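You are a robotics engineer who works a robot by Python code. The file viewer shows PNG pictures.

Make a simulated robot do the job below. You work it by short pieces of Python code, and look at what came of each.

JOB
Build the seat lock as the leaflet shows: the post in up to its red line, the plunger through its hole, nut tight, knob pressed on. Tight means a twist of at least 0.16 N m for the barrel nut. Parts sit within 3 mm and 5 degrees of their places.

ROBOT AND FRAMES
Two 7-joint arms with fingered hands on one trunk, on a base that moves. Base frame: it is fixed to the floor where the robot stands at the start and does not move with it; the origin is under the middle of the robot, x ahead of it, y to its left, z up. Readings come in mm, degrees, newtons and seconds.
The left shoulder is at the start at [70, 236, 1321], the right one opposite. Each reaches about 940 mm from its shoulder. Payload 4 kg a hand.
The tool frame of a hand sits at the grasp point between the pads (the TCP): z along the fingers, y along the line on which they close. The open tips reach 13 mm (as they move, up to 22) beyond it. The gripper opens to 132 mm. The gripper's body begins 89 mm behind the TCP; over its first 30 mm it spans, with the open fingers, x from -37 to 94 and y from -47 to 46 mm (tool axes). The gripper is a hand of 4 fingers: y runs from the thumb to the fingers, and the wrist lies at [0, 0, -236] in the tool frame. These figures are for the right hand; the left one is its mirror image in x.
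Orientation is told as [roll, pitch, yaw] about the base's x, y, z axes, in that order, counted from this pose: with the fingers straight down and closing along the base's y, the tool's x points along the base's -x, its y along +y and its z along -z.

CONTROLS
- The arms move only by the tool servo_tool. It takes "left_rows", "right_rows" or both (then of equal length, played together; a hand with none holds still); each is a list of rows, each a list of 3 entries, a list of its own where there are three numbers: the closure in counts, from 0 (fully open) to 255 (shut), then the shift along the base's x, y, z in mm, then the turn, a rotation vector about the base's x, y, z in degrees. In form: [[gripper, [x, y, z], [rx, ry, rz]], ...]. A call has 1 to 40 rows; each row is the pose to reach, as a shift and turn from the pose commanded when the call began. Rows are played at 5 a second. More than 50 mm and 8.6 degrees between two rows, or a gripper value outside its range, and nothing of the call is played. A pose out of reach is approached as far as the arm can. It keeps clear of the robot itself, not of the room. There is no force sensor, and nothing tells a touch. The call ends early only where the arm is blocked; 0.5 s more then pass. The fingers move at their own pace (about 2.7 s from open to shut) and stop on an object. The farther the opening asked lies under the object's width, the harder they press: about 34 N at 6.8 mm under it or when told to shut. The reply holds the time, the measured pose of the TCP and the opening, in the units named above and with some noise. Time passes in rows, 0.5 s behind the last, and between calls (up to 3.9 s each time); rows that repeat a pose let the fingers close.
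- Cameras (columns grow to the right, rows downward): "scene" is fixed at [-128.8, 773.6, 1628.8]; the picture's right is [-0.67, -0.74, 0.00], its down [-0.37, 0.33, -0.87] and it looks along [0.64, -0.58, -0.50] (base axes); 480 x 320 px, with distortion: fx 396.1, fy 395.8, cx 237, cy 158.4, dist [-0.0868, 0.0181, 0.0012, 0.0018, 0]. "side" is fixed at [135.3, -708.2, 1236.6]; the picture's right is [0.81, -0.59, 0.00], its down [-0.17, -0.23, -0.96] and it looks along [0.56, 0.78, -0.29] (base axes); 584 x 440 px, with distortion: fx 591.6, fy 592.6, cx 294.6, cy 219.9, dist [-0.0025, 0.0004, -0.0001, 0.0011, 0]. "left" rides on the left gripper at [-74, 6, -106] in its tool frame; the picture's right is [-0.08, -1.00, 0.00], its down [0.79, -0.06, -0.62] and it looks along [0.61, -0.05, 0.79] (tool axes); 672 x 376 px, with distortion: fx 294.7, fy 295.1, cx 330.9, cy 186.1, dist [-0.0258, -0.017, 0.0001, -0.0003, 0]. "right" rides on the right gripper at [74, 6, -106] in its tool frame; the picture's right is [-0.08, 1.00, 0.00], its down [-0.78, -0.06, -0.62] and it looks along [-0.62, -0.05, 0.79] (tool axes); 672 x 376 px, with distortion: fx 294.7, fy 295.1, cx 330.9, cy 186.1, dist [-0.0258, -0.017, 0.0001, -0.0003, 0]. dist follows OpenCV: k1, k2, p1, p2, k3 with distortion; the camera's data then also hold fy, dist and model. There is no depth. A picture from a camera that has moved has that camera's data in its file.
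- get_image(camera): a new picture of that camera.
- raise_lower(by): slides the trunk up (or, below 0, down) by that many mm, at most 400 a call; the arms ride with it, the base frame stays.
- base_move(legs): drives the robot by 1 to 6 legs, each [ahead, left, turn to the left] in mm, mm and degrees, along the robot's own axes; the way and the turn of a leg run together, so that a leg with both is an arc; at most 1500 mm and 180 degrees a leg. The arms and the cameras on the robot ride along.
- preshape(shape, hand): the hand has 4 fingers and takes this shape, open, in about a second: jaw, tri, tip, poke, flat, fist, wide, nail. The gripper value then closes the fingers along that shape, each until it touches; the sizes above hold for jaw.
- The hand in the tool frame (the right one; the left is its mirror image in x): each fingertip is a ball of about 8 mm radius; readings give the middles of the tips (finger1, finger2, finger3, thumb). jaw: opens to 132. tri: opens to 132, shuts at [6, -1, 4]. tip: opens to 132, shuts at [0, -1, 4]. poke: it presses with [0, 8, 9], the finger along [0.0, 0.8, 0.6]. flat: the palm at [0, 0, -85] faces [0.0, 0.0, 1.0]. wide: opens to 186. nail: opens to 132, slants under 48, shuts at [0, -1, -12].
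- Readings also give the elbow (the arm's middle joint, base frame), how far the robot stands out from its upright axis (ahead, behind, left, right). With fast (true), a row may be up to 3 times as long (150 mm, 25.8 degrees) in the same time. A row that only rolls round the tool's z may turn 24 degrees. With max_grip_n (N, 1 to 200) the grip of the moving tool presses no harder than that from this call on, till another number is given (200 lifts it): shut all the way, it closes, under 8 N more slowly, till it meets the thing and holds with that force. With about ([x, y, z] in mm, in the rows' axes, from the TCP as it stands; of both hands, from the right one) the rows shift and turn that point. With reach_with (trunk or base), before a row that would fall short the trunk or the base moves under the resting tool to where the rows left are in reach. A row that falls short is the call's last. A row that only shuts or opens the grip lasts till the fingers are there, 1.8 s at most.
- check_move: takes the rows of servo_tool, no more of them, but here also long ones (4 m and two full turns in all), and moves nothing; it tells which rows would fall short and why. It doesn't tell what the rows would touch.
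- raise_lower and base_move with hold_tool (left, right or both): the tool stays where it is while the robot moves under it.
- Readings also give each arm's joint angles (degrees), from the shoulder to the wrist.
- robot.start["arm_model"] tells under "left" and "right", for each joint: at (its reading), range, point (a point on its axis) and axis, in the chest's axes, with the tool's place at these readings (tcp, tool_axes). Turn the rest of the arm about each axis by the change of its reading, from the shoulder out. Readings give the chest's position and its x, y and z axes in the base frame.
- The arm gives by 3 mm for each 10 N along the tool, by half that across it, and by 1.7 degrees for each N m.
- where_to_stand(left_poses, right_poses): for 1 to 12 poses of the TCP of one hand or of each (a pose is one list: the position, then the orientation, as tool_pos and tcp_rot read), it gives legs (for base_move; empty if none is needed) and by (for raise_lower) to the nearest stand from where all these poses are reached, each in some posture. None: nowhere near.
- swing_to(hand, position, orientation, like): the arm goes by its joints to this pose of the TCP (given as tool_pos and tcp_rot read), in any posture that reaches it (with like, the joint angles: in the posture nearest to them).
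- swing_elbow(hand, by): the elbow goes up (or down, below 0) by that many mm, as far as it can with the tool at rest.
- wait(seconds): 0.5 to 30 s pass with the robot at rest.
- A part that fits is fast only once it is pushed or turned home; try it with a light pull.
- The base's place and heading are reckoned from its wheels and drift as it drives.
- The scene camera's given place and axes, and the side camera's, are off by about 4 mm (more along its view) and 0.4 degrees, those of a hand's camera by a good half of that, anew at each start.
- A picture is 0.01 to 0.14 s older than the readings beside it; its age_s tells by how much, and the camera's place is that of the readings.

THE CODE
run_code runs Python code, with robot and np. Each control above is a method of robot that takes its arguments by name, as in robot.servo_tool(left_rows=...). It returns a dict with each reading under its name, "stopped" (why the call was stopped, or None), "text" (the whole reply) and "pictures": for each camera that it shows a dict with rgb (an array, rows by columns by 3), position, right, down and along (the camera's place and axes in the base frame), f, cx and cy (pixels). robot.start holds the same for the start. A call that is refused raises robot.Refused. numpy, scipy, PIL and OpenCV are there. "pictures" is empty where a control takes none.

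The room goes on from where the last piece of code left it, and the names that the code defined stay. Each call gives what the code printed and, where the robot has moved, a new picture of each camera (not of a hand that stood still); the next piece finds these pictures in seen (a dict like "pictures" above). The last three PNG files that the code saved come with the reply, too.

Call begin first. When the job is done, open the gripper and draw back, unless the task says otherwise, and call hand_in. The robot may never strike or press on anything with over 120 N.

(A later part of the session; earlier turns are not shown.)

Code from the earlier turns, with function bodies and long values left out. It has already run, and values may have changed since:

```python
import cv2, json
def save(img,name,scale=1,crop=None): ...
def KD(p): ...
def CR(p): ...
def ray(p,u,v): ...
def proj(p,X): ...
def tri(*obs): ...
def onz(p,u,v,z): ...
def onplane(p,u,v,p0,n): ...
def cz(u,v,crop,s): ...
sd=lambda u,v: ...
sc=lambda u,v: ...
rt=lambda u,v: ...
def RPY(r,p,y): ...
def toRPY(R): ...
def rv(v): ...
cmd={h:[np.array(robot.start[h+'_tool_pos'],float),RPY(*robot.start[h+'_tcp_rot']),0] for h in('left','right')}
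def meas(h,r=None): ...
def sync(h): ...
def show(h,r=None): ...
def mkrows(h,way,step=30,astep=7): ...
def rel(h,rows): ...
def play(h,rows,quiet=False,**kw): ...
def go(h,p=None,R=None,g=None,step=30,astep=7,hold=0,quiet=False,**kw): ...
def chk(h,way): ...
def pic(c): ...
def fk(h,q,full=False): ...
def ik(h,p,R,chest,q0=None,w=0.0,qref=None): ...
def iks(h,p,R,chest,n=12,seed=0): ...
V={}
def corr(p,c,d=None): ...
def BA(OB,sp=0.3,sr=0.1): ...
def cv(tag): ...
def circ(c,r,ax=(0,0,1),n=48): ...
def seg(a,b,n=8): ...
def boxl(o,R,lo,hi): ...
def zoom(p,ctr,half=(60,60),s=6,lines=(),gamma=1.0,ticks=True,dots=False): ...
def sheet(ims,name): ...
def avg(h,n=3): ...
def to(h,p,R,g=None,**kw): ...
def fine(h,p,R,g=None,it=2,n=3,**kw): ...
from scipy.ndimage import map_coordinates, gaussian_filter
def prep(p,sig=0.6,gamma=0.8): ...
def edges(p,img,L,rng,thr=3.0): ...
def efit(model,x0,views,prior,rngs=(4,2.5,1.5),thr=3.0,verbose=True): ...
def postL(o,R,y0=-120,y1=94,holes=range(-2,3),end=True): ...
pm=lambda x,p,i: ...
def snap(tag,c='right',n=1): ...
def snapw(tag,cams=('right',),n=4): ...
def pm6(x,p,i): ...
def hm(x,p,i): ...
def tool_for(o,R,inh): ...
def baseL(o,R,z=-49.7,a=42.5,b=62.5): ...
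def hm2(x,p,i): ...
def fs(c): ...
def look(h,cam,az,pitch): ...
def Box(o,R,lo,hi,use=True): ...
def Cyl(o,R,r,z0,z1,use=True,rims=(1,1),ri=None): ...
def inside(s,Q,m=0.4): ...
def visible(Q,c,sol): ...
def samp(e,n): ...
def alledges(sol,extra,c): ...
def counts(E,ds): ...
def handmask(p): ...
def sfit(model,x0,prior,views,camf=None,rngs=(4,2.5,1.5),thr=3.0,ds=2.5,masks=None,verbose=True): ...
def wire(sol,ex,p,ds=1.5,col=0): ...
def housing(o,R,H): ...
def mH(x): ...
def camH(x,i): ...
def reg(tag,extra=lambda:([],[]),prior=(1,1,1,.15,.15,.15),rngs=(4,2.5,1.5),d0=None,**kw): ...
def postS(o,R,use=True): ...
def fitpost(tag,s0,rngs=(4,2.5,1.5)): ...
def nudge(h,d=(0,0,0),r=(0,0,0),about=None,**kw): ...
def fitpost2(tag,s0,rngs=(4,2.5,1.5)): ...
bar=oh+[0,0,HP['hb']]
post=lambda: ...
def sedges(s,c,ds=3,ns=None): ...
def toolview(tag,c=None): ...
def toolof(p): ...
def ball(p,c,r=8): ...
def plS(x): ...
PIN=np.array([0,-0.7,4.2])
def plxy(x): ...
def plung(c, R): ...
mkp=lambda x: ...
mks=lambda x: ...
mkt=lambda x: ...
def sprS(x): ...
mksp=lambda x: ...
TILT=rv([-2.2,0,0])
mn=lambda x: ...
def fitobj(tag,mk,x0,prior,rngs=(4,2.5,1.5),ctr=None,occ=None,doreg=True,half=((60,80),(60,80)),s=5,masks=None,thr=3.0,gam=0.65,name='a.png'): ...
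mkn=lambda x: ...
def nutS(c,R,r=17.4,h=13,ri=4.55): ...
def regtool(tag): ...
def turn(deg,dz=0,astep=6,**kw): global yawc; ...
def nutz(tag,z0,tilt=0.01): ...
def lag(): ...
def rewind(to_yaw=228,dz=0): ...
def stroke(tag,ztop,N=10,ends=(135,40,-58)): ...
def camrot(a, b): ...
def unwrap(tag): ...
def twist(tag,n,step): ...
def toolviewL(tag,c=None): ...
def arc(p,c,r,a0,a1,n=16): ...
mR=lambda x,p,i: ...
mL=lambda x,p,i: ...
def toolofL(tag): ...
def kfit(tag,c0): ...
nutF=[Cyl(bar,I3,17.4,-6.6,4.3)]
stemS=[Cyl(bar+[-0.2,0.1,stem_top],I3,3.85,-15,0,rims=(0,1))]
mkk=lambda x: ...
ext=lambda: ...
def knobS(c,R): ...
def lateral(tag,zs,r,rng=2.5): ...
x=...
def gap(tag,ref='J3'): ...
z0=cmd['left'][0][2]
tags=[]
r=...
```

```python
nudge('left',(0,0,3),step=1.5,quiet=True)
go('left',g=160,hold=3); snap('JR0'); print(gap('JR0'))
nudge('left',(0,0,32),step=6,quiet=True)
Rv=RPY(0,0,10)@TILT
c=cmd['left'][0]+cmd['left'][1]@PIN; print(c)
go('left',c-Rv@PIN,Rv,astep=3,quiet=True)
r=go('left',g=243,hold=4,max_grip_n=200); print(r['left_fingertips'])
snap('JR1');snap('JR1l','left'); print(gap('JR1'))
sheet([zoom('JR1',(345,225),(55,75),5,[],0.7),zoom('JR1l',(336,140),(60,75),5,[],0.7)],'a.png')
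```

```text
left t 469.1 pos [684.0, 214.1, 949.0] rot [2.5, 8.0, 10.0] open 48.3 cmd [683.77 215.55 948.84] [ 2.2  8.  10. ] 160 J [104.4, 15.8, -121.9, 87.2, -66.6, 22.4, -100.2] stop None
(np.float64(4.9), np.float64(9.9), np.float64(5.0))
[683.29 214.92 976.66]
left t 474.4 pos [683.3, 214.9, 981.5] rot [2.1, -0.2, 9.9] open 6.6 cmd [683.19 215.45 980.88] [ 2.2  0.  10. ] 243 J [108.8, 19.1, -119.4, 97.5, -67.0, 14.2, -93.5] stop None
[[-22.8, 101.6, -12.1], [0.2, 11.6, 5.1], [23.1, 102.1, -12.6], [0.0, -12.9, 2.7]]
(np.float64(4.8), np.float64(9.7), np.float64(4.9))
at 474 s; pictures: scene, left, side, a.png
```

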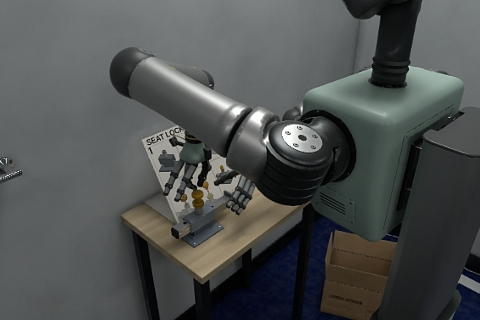

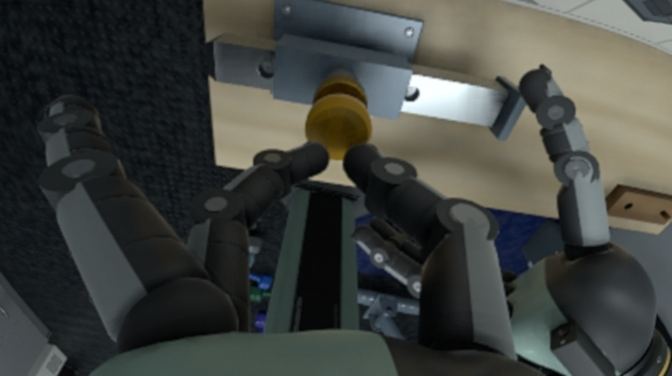

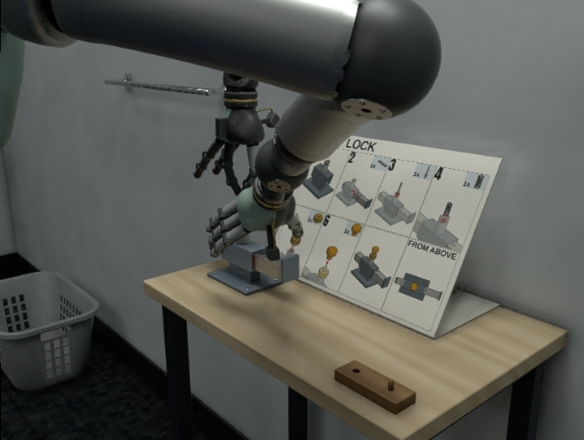

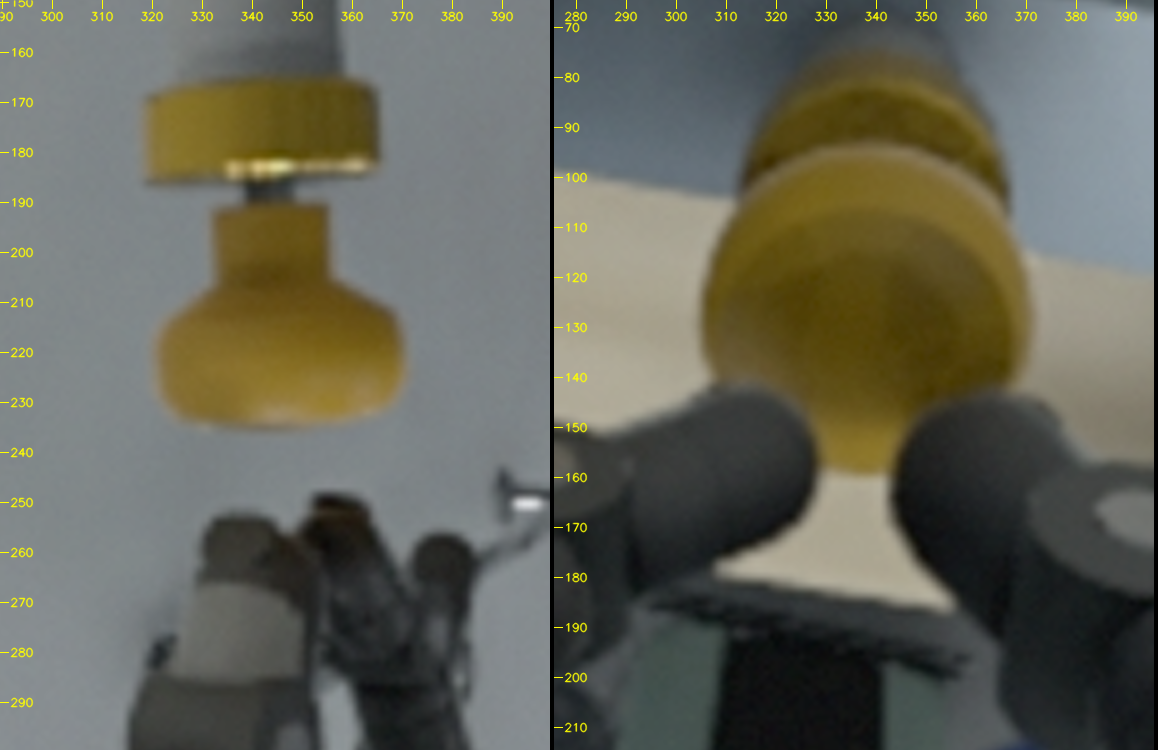

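```python
go('left',g=250,hold=2,quiet=True)
nudge('left',(0.3,0,-10),step=2.5,quiet=True); tags=[]
for i in range(7):
    r=nudge('left',(0,0,-2),step=1,quiet=True); t='JS%d'%i; snap(t);snap(t+'l','left'); tags.append(t); g=gap(t)
    print('cmd z %.1f'%cmd['left'][0][2],'gap',g,r['left_tool_pos'],r['left_opening'],r['left_fingertips'][1::2],r['stopped'])
    if r['stopped'] or r['left_tool_pos'][2]-cmd['left'][0][2]>11: break
sheet([zoom(t,(345,220),(32,55),3,[],0.7) for t in tags],'a.png')
```

```text
cmd z 968.9 gap (np.float64(4.6), np.float64(9.7), np.float64(5.1)) [682.6, 213.5, 970.0] 3.2 [[0.7, 8.8, 5.1], [0.3, -11.1, 3.7]] None
cmd z 966.9 gap (np.float64(4.6), np.float64(9.7), np.float64(5.1)) [682.9, 213.2, 969.8] 3.2 [[0.7, 8.8, 5.1], [0.3, -11.1, 3.7]] None
cmd z 964.9 gap (np.float64(4.7), np.float64(9.6), np.float64(4.9)) [682.7, 213.3, 969.9] 2.6 [[0.7, 8.8, 5.1], [0.3, -11.1, 3.7]] None
cmd z 962.9 gap (np.float64(5.1), np.float64(10.0), np.float64(4.9)) [682.7, 213.2, 969.8] 2.5 [[0.7, 8.8, 5.1], [0.3, -11.1, 3.7]] None
cmd z 960.9 gap (np.float64(5.0), np.float64(10.0), np.float64(5.0)) [683.3, 212.0, 967.2] 5.6 [[-0.8, 5.6, 3.3], [0.1, -9.8, 1.8]] None
cmd z 958.9 gap (np.float64(4.8), np.float64(9.7), np.float64(4.9)) [683.4, 211.7, 966.7] 6.4 [[-0.8, 5.6, 3.3], [0.1, -9.8, 1.8]] None
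cmd z 956.9 gap (np.float64(4.9), np.float64(9.8), np.float64(4.9)) [683.9, 211.7, 966.7] 6.9 [[0.7, 4.2, 3.2], [0.1, -9.8, 1.8]] None
at 481 s; pictures: scene, left, side, a.png
```

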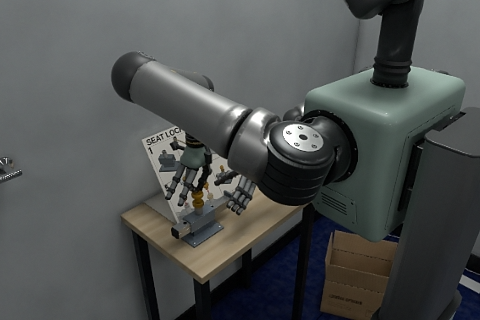

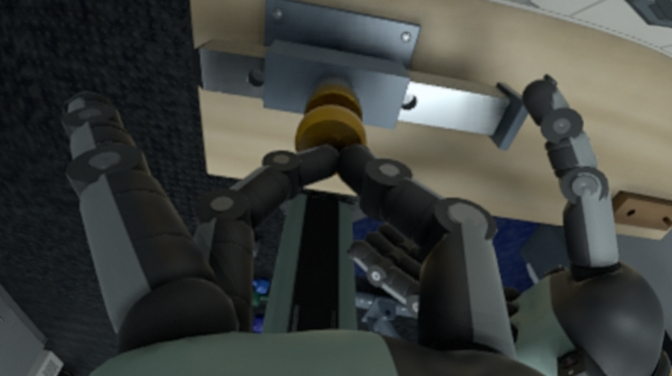

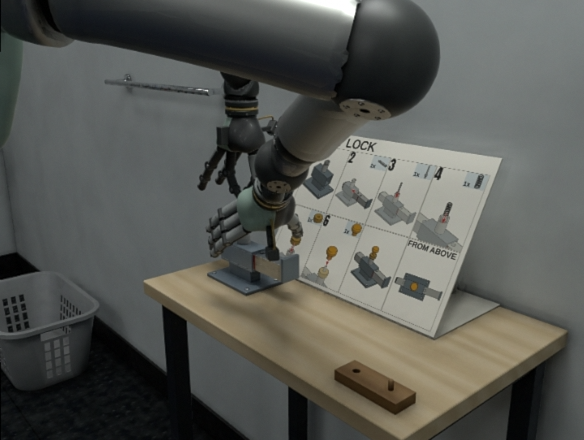

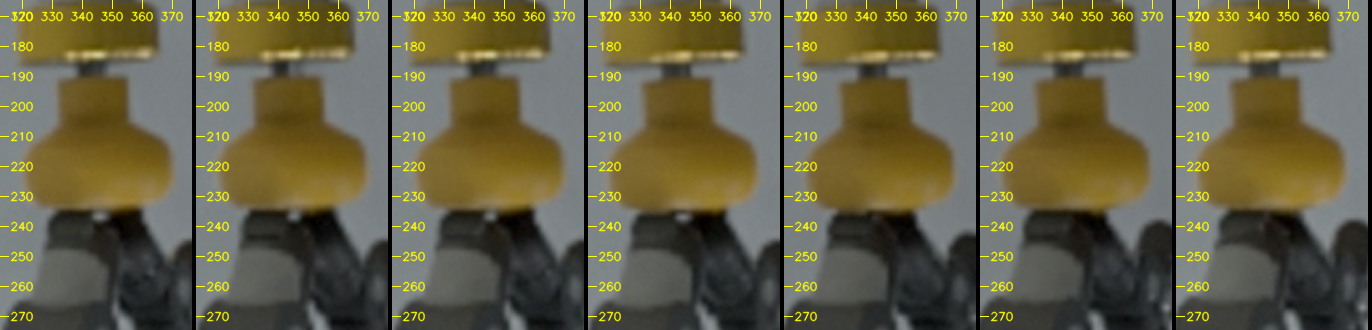

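```python
nudge('left',(0,0,14),step=2,quiet=True); nudge('left',(0,0,15),step=5); snap('JT'); print(gap('JT'))
sheet([zoom('L1',(672-1-(150+388/3),376-1-740/3),(30,38),11,[],0.8,ticks=False)[::-1,::-1],zoom('I2',(20,135),(40,40),10,[],0.8,ticks=False),],'a.png')
sheet([zoom('I0',(35,165),(55,45),9,[],0.8,ticks=False),zoom('G4',(85,310),(55,45),6,[],0.8,ticks=False)],'b.png')
```

```text
left t 484.1 pos [683.1, 215.2, 984.9] rot [2.1, -0.3, 10.0] open 2.9 cmd [683.49 215.45 985.88] [ 2.2  0.  10. ] 250 J [109.1, 19.3, -118.9, 97.6, -67.6, 14.4, -93.6] stop None
(np.float64(5.3), np.float64(10.0), np.float64(4.7))
at 484 s; pictures: scene, left, side, a.png, b.png
```

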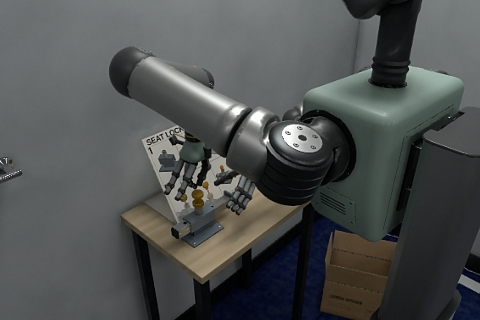

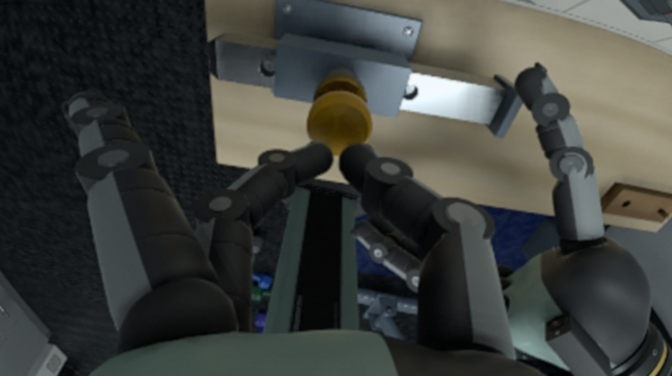

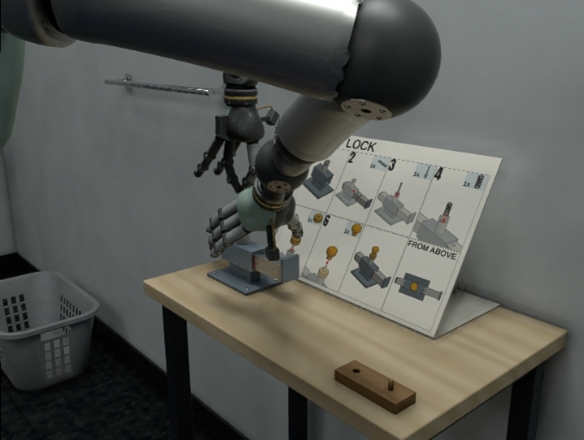

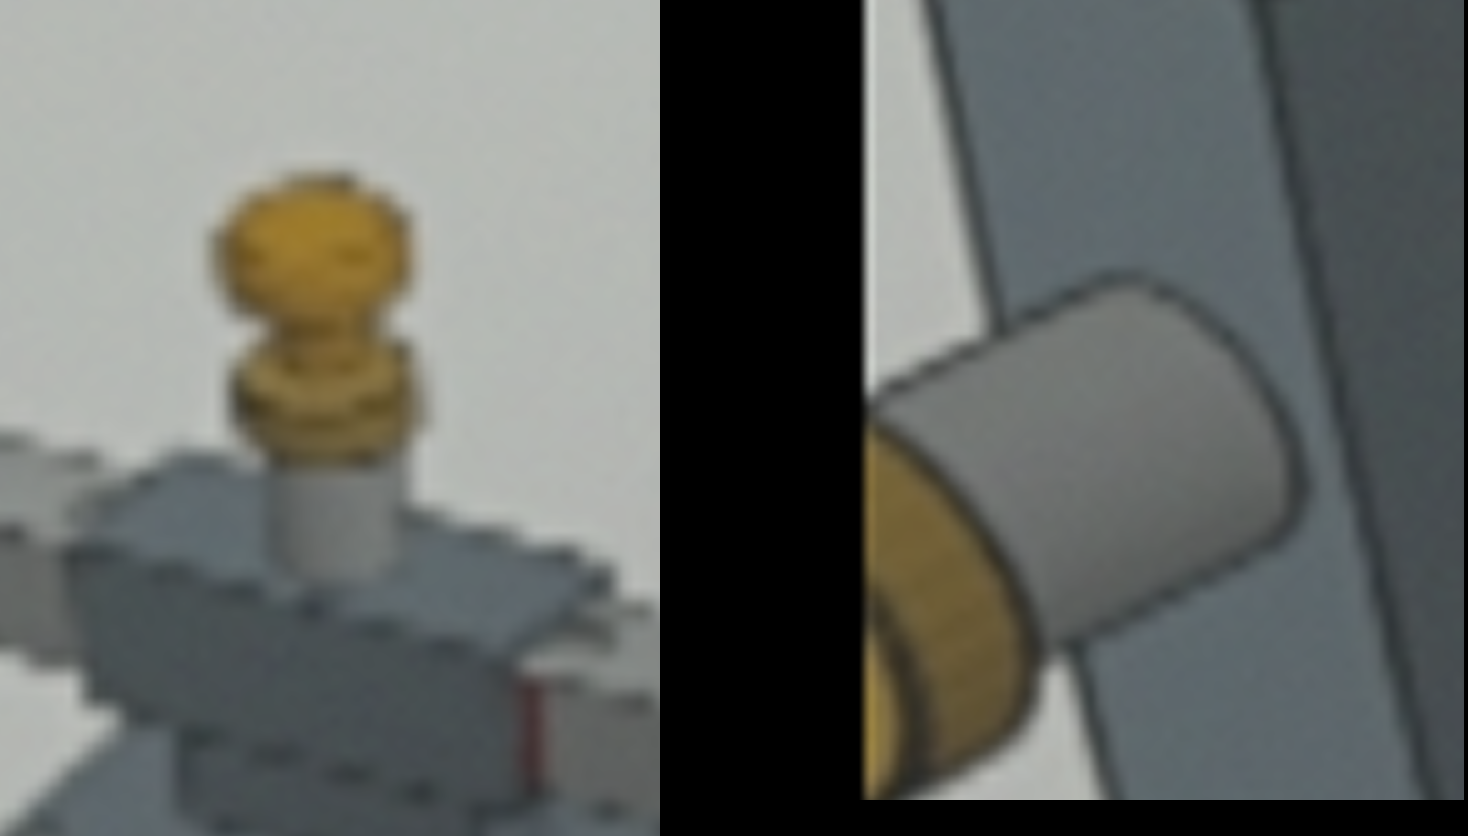

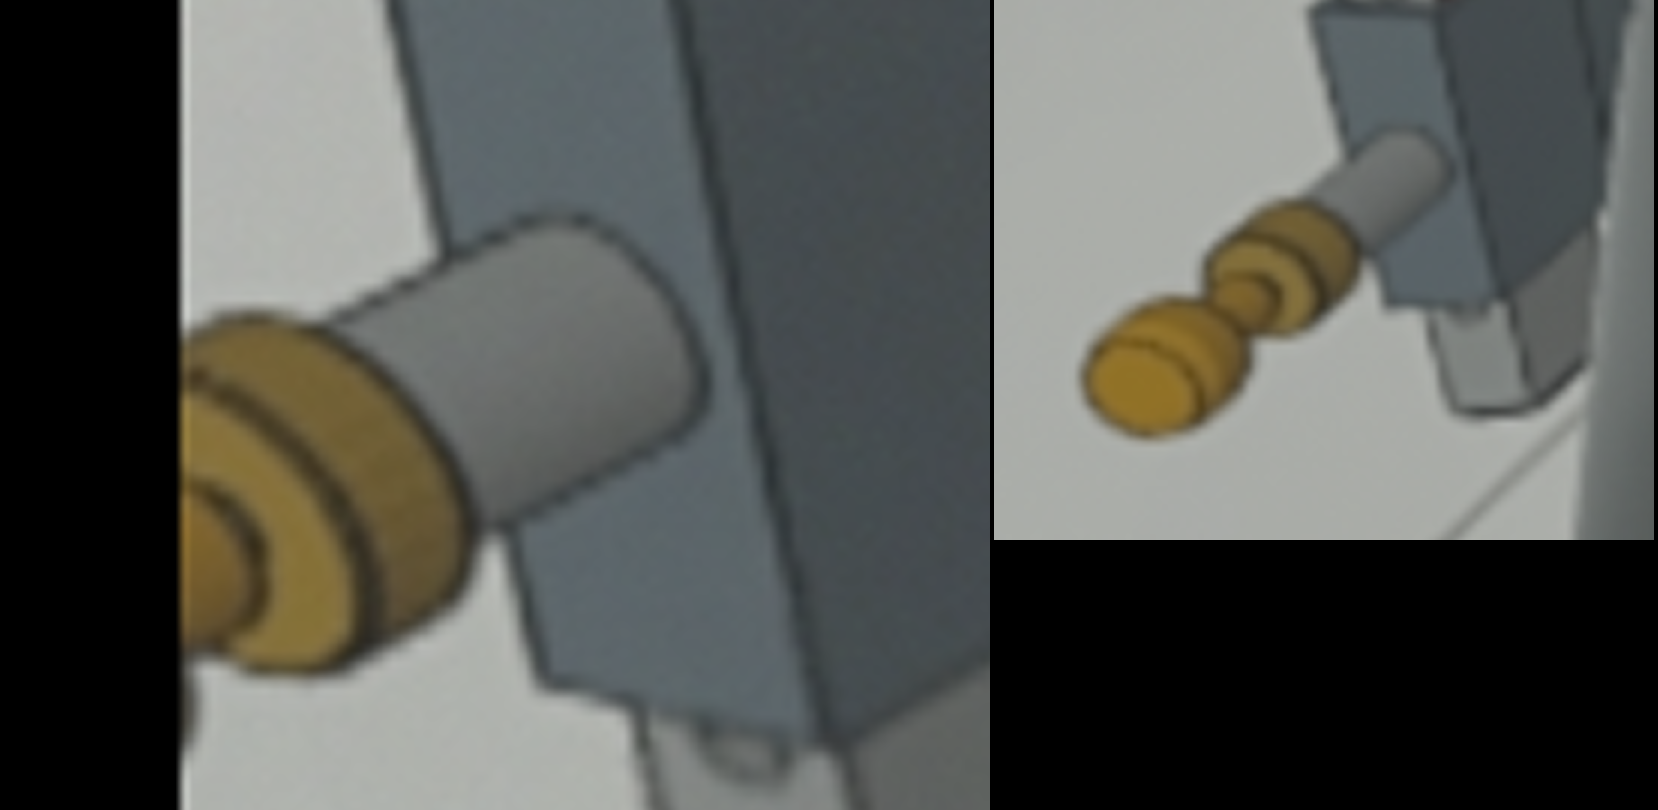

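```python
A=np.array([754.5,254,804.8]);B=np.array([790.65,-166.4,805.1]);Ct=np.array([906.2,267,1064.6])
e1=(B-A)/np.linalg.norm(B-A); e2=Ct-A; e2-=e1*(e2@e1); e2/=np.linalg.norm(e2); nl=np.cross(e1,e2)
def rect(tag,u0,u1,v0,v1,s=14):
    p=cv(tag); U,W=np.meshgrid(np.arange(u0,u1,1/s),np.arange(v1,v0,-1/s)); uv=proj(p,(A+U[...,None]*e1+W[...,None]*e2).reshape(-1,3)).reshape(*U.shape,2).astype(np.float32)
    return cv2.remap(np.asarray(p['rgb']).astype(np.uint8),uv[...,0],uv[...,1],cv2.INTER_CUBIC)
c=onplane(cv('G4'),63,318,A,nl)-A; print(c@e1,c@e2)
u,v=c@e1,c@e2
sheet([rect(t,u-16,u+16,v-38,v+16,16) for t in('G4','I0','H2')],'a.png')
```

```text
255.5319178998041 97.81597284149652
at 484 s; pictures: a.png
```

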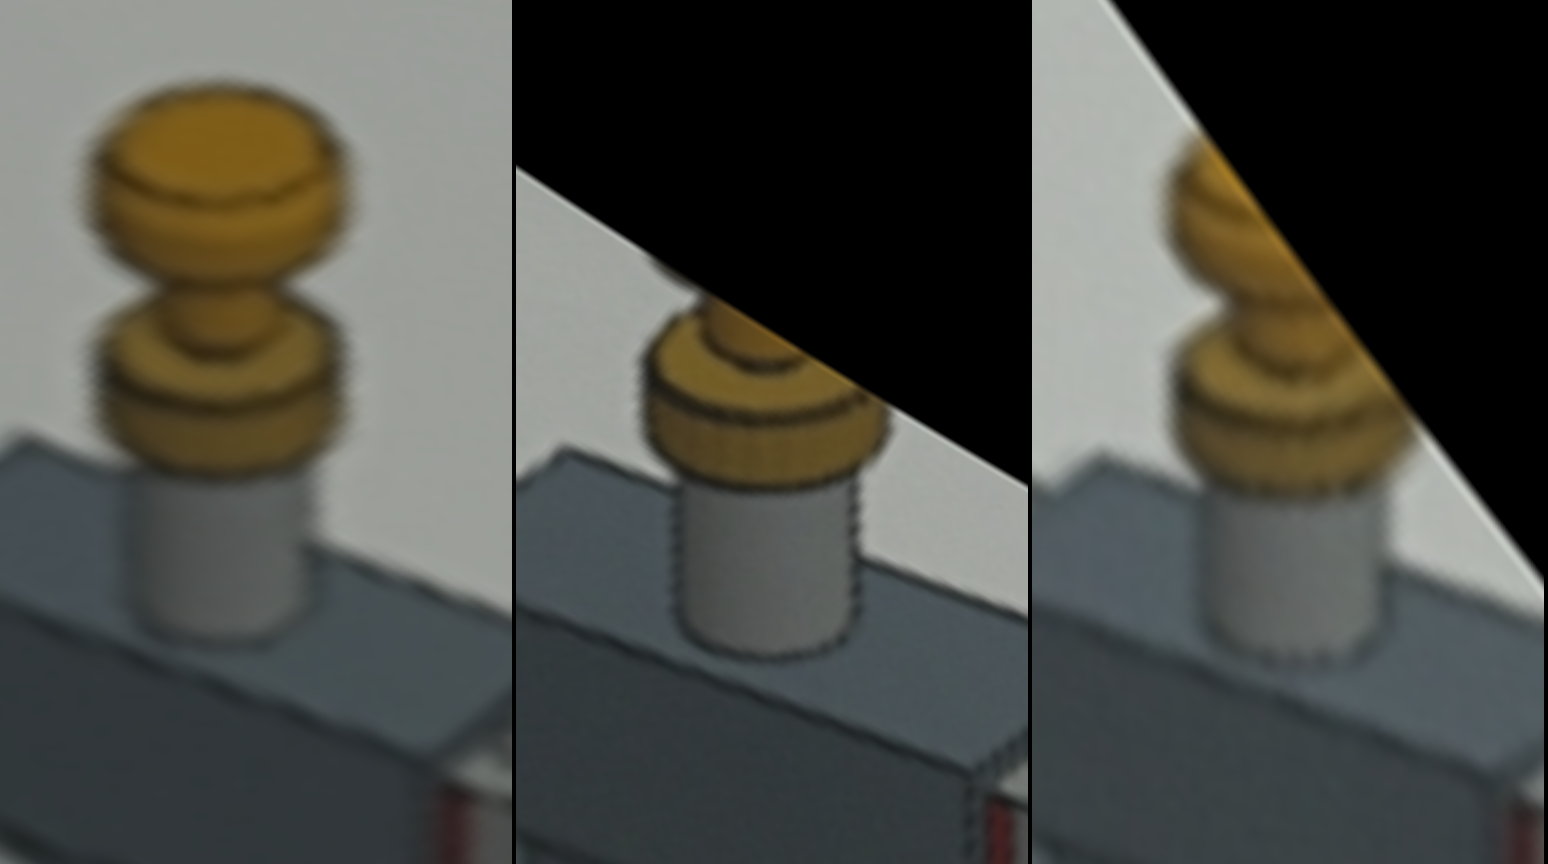

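```python
c=onplane(cv('I5'),105,103,A,nl)-A; u,v=c@e1,c@e2; print(u,v)
sheet([rect(t,u-19,u+19,v-32,v+36,13) for t in('I5','H4','H3')],'a.png')
```

```text
160.28659236367446 46.741510880258154
at 484 s; pictures: a.png
```

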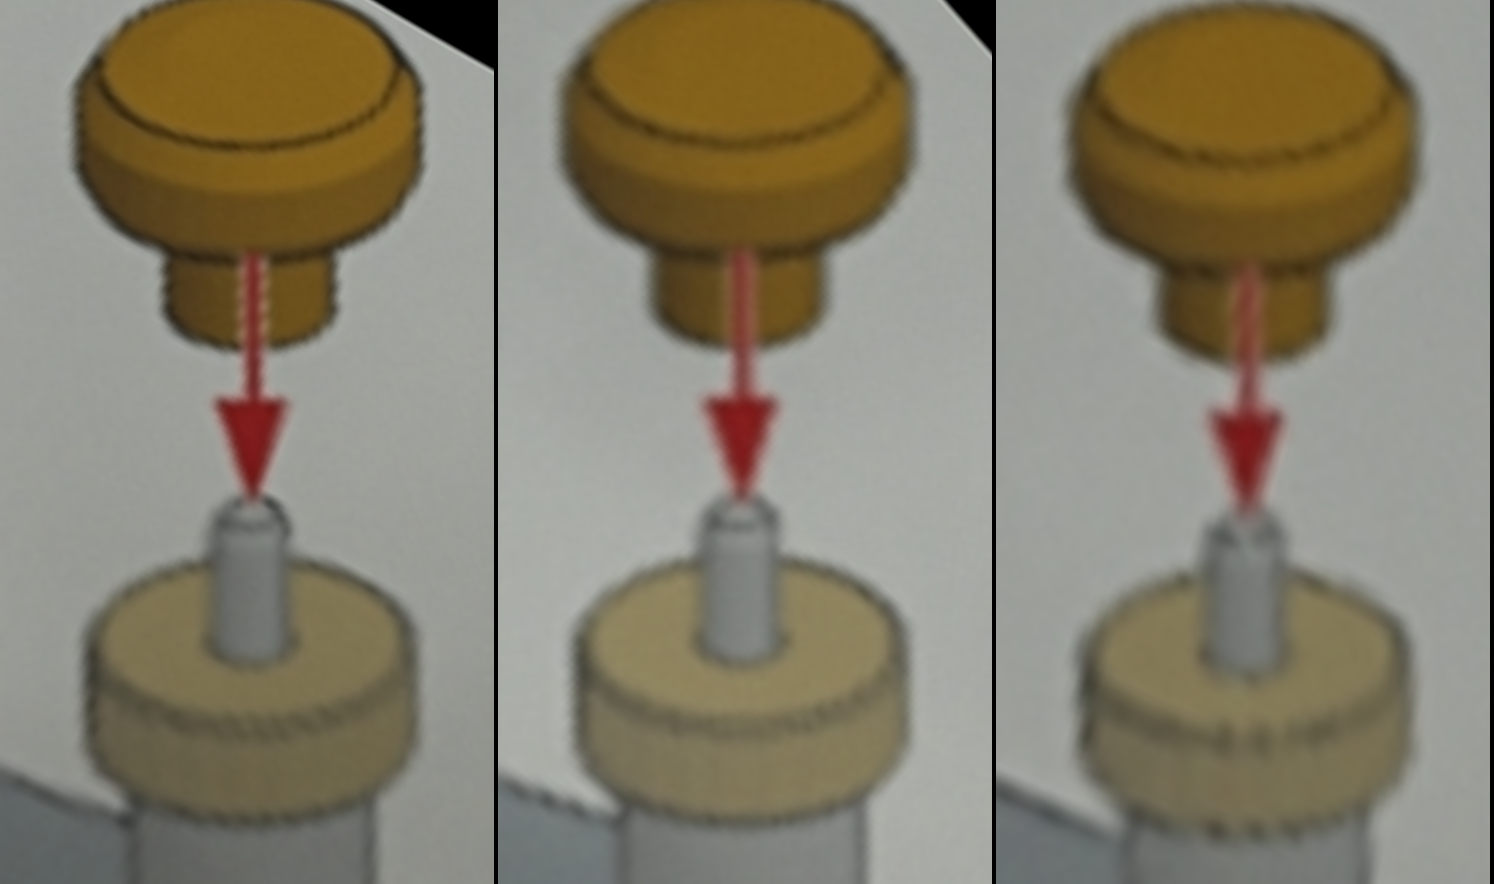

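```python
go('left',g=165,hold=3,quiet=True)
go('left',(683.9,215.5,953.0),step=5)
r=go('left',g=212,hold=8,max_grip_n=6); print(r['left_fingertips'][1::2])
snap('JU');snap('JUl','left');print(gap('JU')); tags=['JU']; z0=cmd['left'][0][2]
for i in range(4):
    r=nudge('left',(0,0,2),step=1,quiet=True); t='JU%d'%i; snap(t);snap(t+'l','left'); tags.append(t); g=gap(t)
    print('up %.1f'%(cmd['left'][0][2]-z0),'gap',g,r['left_tool_pos'],r['left_opening'],r['left_fingertips'][1::2])
sheet([zoom(t,(345,210),(32,48),4,[],0.7) for t in tags],'a.png')
```

```text
left t 487.9 pos [682.9, 214.8, 953.4] rot [2.1, -0.2, 9.9] open 46.7 cmd [683.9 215.5 953. ] [ 2.2  0.  10. ] 165 J [106.8, 18.3, -121.4, 96.4, -64.5, 12.5, -93.6] stop None
left t 490.3 pos [682.9, 214.8, 953.3] rot [2.1, -0.2, 9.9] open 33.6 cmd [683.9 215.5 953. ] [ 2.2  0.  10. ] 212 J [106.7, 18.3, -121.4, 96.4, -64.5, 12.5, -93.6] stop None
[[-0.2, 23.8, 6.0], [-0.2, -25.8, 2.2]]
(np.float64(5.3), np.float64(10.3), np.float64(5.0))
up 2.0 gap (np.float64(5.3), np.float64(11.5), np.float64(6.2)) [683.2, 215.6, 954.2] 33.7 [[-0.2, 23.8, 6.0], [-0.2, -25.8, 2.2]]
up 4.0 gap (np.float64(5.2), np.float64(11.5), np.float64(6.3)) [682.8, 214.2, 954.6] 32.5 [[0.1, 23.9, 5.2], [0.3, -26.0, 3.4]]
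up 6.0 gap (np.float64(4.8), np.float64(9.9), np.float64(5.1)) [683.0, 214.0, 961.1] 29.2 [[-0.6, 19.3, 4.2], [-0.7, -22.1, 1.5]]
up 8.0 gap (np.float64(5.4), np.float64(10.2), np.float64(4.8)) [683.7, 214.0, 960.9] 28.4 [[-0.6, 19.3, 4.2], [-0.7, -22.1, 1.5]]
at 494 s; pictures: scene, left, side, a.png
```

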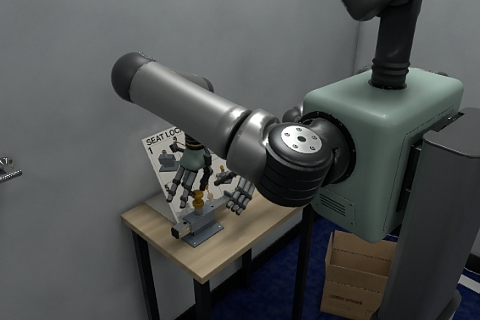

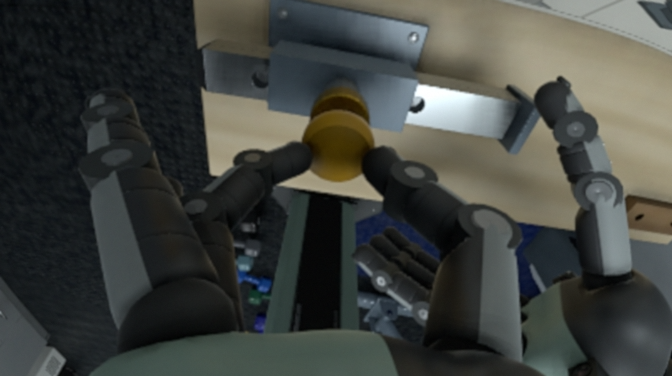

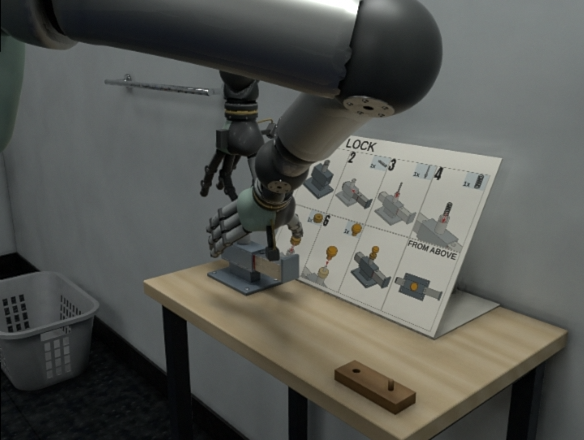

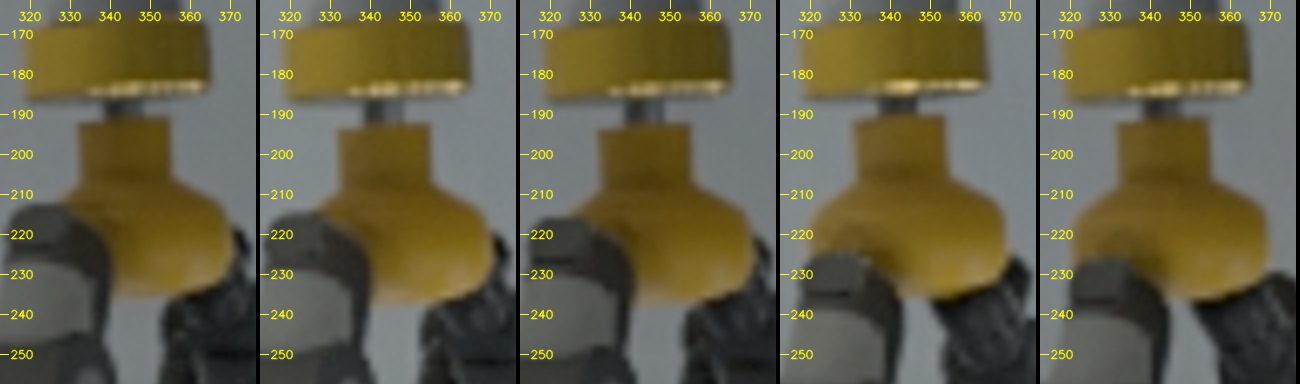

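```python
go('left',g=175,hold=2,quiet=True)
go('left',(684.4,216.2,980),step=6,quiet=True)
r=go('left',g=250,hold=4,max_grip_n=200)
go('left',(684.4,216.2,971),step=3); snap('JV');snap('JVl','left'); tags=['JV']; print(gap('JV'))
for i in range(9):
    r=nudge('left',(0,0,-4 if i<3 else -2),step=1,quiet=True); t='JV%d'%i; snap(t);snap(t+'l','left'); tags.append(t); g=gap(t)
    d=r['left_tool_pos'][2]-cmd['left'][0][2]
    print('cmd z %.1f  ~%.0f N'%(cmd['left'][0][2],d/0.3),'gap',g,r['left_tool_pos'],r['left_fingertips'][1::2],r['stopped'])
    if r['stopped'] or d>16 or g is None or g[2]<3.6: break
sheet([zoom(t,(345,220),(30,55),3,[],0.7) for t in tags[-7:]],'a.png')
```

```text
left t 499.2 pos [683.3, 216.2, 980.2] rot [2.1, -0.3, 10.1] open 2.7 cmd [684.4 216.2 980. ] [ 2.2  0.  10. ] 250 J [109.4, 19.0, -120.0, 97.4, -66.5, 14.7, -93.6] stop None
left t 500.2 pos [683.6, 215.7, 970.6] rot [2.1, -0.3, 10.1] open 2.7 cmd [684.4 216.2 971. ] [ 2.2  0.  10. ] 250 J [108.4, 18.8, -120.4, 97.1, -66.0, 13.9, -93.6] stop None
(np.float64(5.3), np.float64(10.2), np.float64(4.9))
cmd z 967.0  ~11 N gap (np.float64(5.2), np.float64(10.0), np.float64(4.8)) [683.6, 214.8, 970.2] [[0.3, 9.5, 5.0], [0.4, -9.9, 2.7]] None
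cmd z 963.0  ~26 N gap (np.float64(5.1), np.float64(10.0), np.float64(4.9)) [684.2, 212.7, 970.7] [[0.3, 9.5, 5.0], [0.4, -9.9, 2.7]] None
cmd z 959.0  ~36 N gap (np.float64(4.8), np.float64(9.6), np.float64(4.8)) [684.4, 213.8, 969.7] [[0.3, 9.5, 5.0], [0.4, -9.9, 2.7]] None
cmd z 957.0  ~43 N gap (np.float64(4.8), np.float64(9.6), np.float64(4.8)) [684.5, 213.4, 969.8] [[0.3, 9.5, 5.0], [0.4, -9.9, 2.7]] None
cmd z 955.0  ~49 N gap (np.float64(4.7), np.float64(9.4), np.float64(4.7)) [684.4, 213.7, 969.6] [[0.3, 9.5, 5.0], [0.4, -9.9, 2.7]] None
cmd z 953.0  ~56 N gap (np.float64(4.7), np.float64(9.4), np.float64(4.7)) [684.5, 213.5, 969.7] [[0.3, 9.5, 5.0], [0.4, -9.9, 2.7]] None
at 506 s; pictures: scene, left, side, a.png
```

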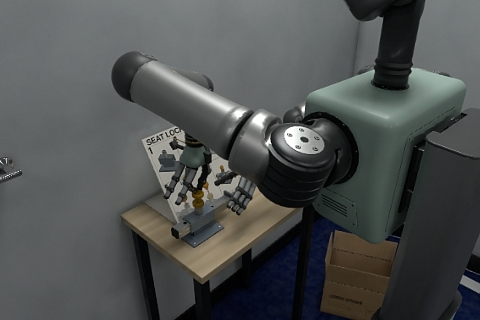

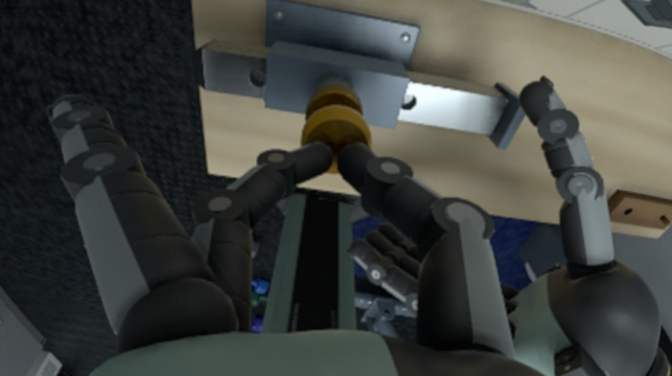

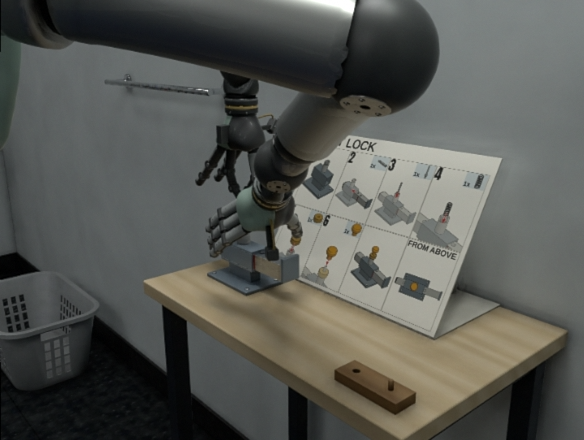

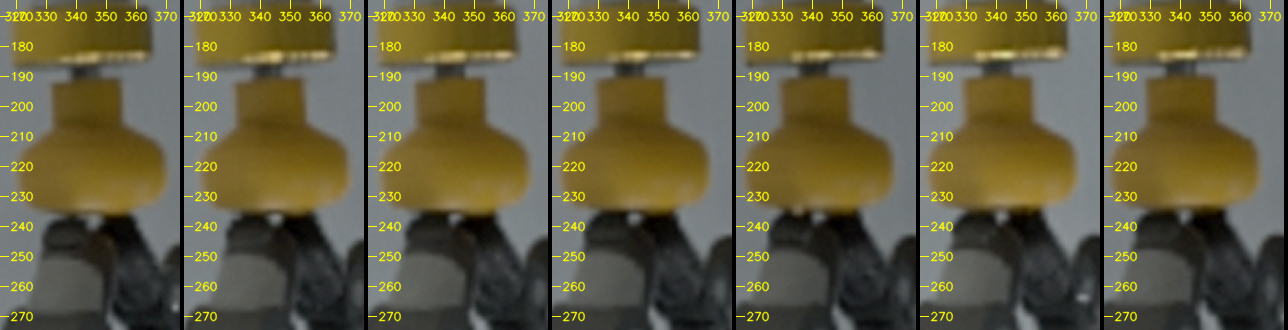

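```python
go('left',(684.4,216.2,971),step=2,quiet=True); go('left',(684.4,216.2,982),step=5,quiet=True)
go('left',g=165,hold=3,quiet=True)
go('left',(684.0,215.8,952.2),step=5)
r=go('left',g=212,hold=8,max_grip_n=12); print(r['left_fingertips'][1::2])
snap('JW');print(gap('JW')); tags=['JW']
r=nudge('left',(0,0,2.8),step=1); snap('JW0');print(gap('JW0')); tags.append('JW0')
p0,Ra,g0=cmd['left']; p0=p0.copy()
for k in range(2):
    rows=[(g0,p0+1.0*np.array([np.cos(a),np.sin(a),0]),rv([0,0,4*np.sin(a/2)])@Ra) for a in np.linspace(0,4*np.pi,20)]+[(g0,p0,Ra)]
    r=play('left',rows); t='JW%d'%(k+1); snap(t); tags.append(t); print(gap(t))
nudge('left',(0,0,-2.8),step=1,quiet=True); go('left',g=165,hold=3,quiet=True); snap('JW3'); tags.append('JW3'); print(gap('JW3'))
sheet([zoom(t,(345,210),(32,48),4,[],0.7) for t in tags],'a.png')
```

```text
left t 512.5 pos [683.5, 215.7, 951.8] rot [2.1, -0.2, 9.9] open 46.1 cmd [684.  215.8 952.2] [ 2.2  0.  10. ] 165 J [106.3, 18.6, -120.8, 96.2, -65.2, 12.1, -94.0] stop None
left t 515.0 pos [683.3, 215.3, 951.6] rot [2.1, -0.2, 9.9] open 32.4 cmd [684.  215.8 952.2] [ 2.2  0.  10. ] 212 J [106.2, 18.5, -120.7, 96.3, -65.2, 12.1, -93.9] stop None
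[[0.5, 22.2, 4.6], [0.0, -25.7, 2.9]]
(np.float64(5.3), np.float64(10.7), np.float64(5.4))
left t 515.8 pos [683.2, 215.7, 953.3] rot [2.1, -0.1, 9.9] open 32.4 cmd [684.  215.8 955. ] [ 2.2  0.  10. ] 212 J [106.3, 18.5, -120.7, 96.3, -65.3, 12.2, -93.9] stop None
(np.float64(5.4), np.float64(11.4), np.float64(6.0))
left t 520.3 pos [683.5, 215.5, 953.6] rot [2.2, 0.0, 10.0] open 32.3 cmd [684.  215.8 955. ] [ 2.2  0.  10. ] 212 J [107.0, 18.1, -121.5, 96.1, -64.7, 13.2, -93.6] stop None
(np.float64(5.4), np.float64(11.5), np.float64(6.1))
left t 524.8 pos [683.4, 215.3, 953.7] rot [2.2, -0.2, 10.1] open 32.1 cmd [684.  215.8 955. ] [ 2.2  0.  10. ] 212 J [106.9, 18.2, -121.2, 96.3, -64.9, 12.8, -93.5] stop None
(np.float64(5.3), np.float64(11.5), np.float64(6.2))
(np.float64(5.3), np.float64(10.3), np.float64(5.0))
at 528 s; pictures: scene, left, side, a.png
```

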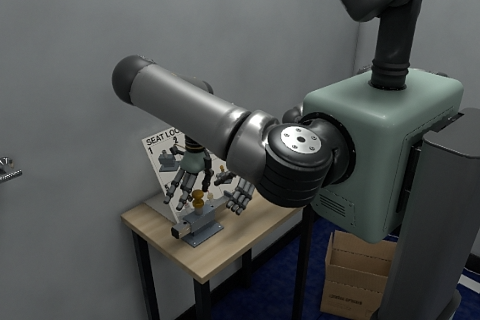

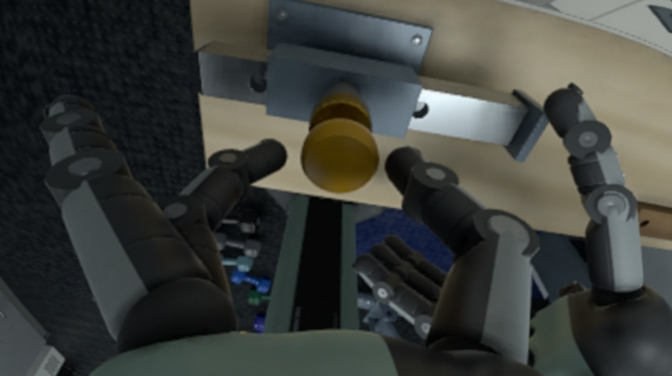

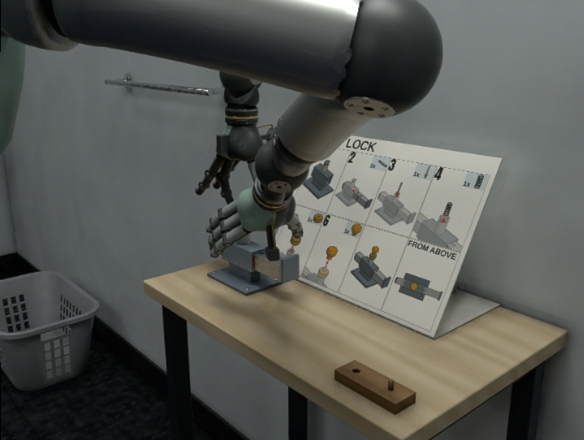

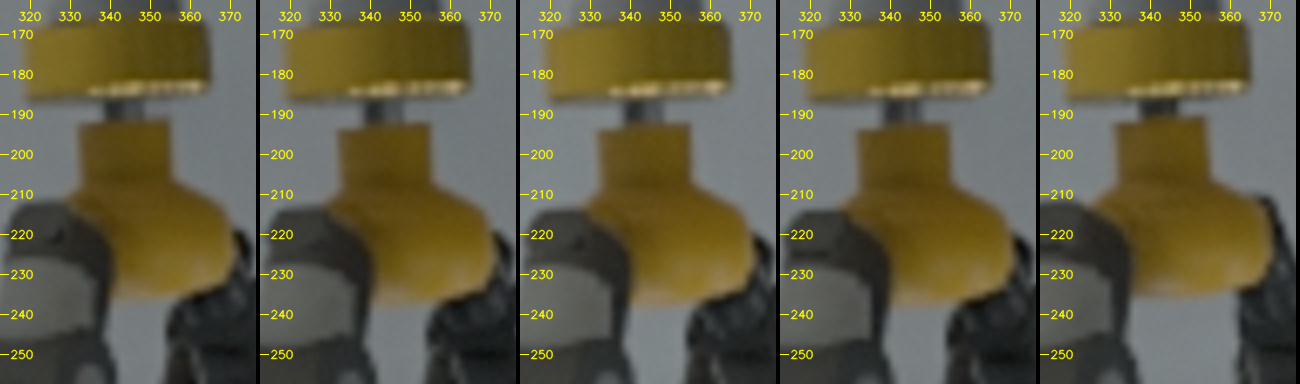

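```python
nudge('left',(0,0,45),step=6)
snap('FA');snap('FAl','left')
x=fitobj('FA',mkk,[0,0,9.7,0,0],[3,3,3,4,4],ctr=bar+[0,0,20],occ=nutF,half=((40,50),(50,55)),s=8,thr=1.5,rngs=(4,2,1.5))
print(gap('FA','FA'),'neck',lateral('FA',(11,19),8.5),'head',lateral('FA',(29,34),18.2),'nut',lateral('FA',(-5,3),17.4))
sheet([zoom('FA',bar+[0,0,15],(35,45),10,[],0.7)],'b.png')
```

```text
left t 529.9 pos [682.9, 215.3, 997.8] rot [2.2, -0.1, 10.1] open 47.1 cmd [684.  215.8 997.2] [ 2.2  0.  10. ] 165 J [111.1, 19.3, -118.9, 97.9, -68.2, 16.5, -93.4] stop None
fit [ 0.16 -0.01  9.47  0.21 -0.3 ] n 211 med 0.22 
 sd [0.16 0.28 0.1  0.55 0.28]
(np.float64(4.9), np.float64(9.6), np.float64(4.7)) neck (array([0.11, 8.61]), array([ 0.94, -0.35,  0.  ])) head (array([ 0.26, 17.97]), array([ 0.94, -0.35,  0.  ])) nut (array([-0.07, 17.4 ]), array([ 0.94, -0.35,  0.  ]))
at 530 s; pictures: scene, left, side, a.png, b.png
```

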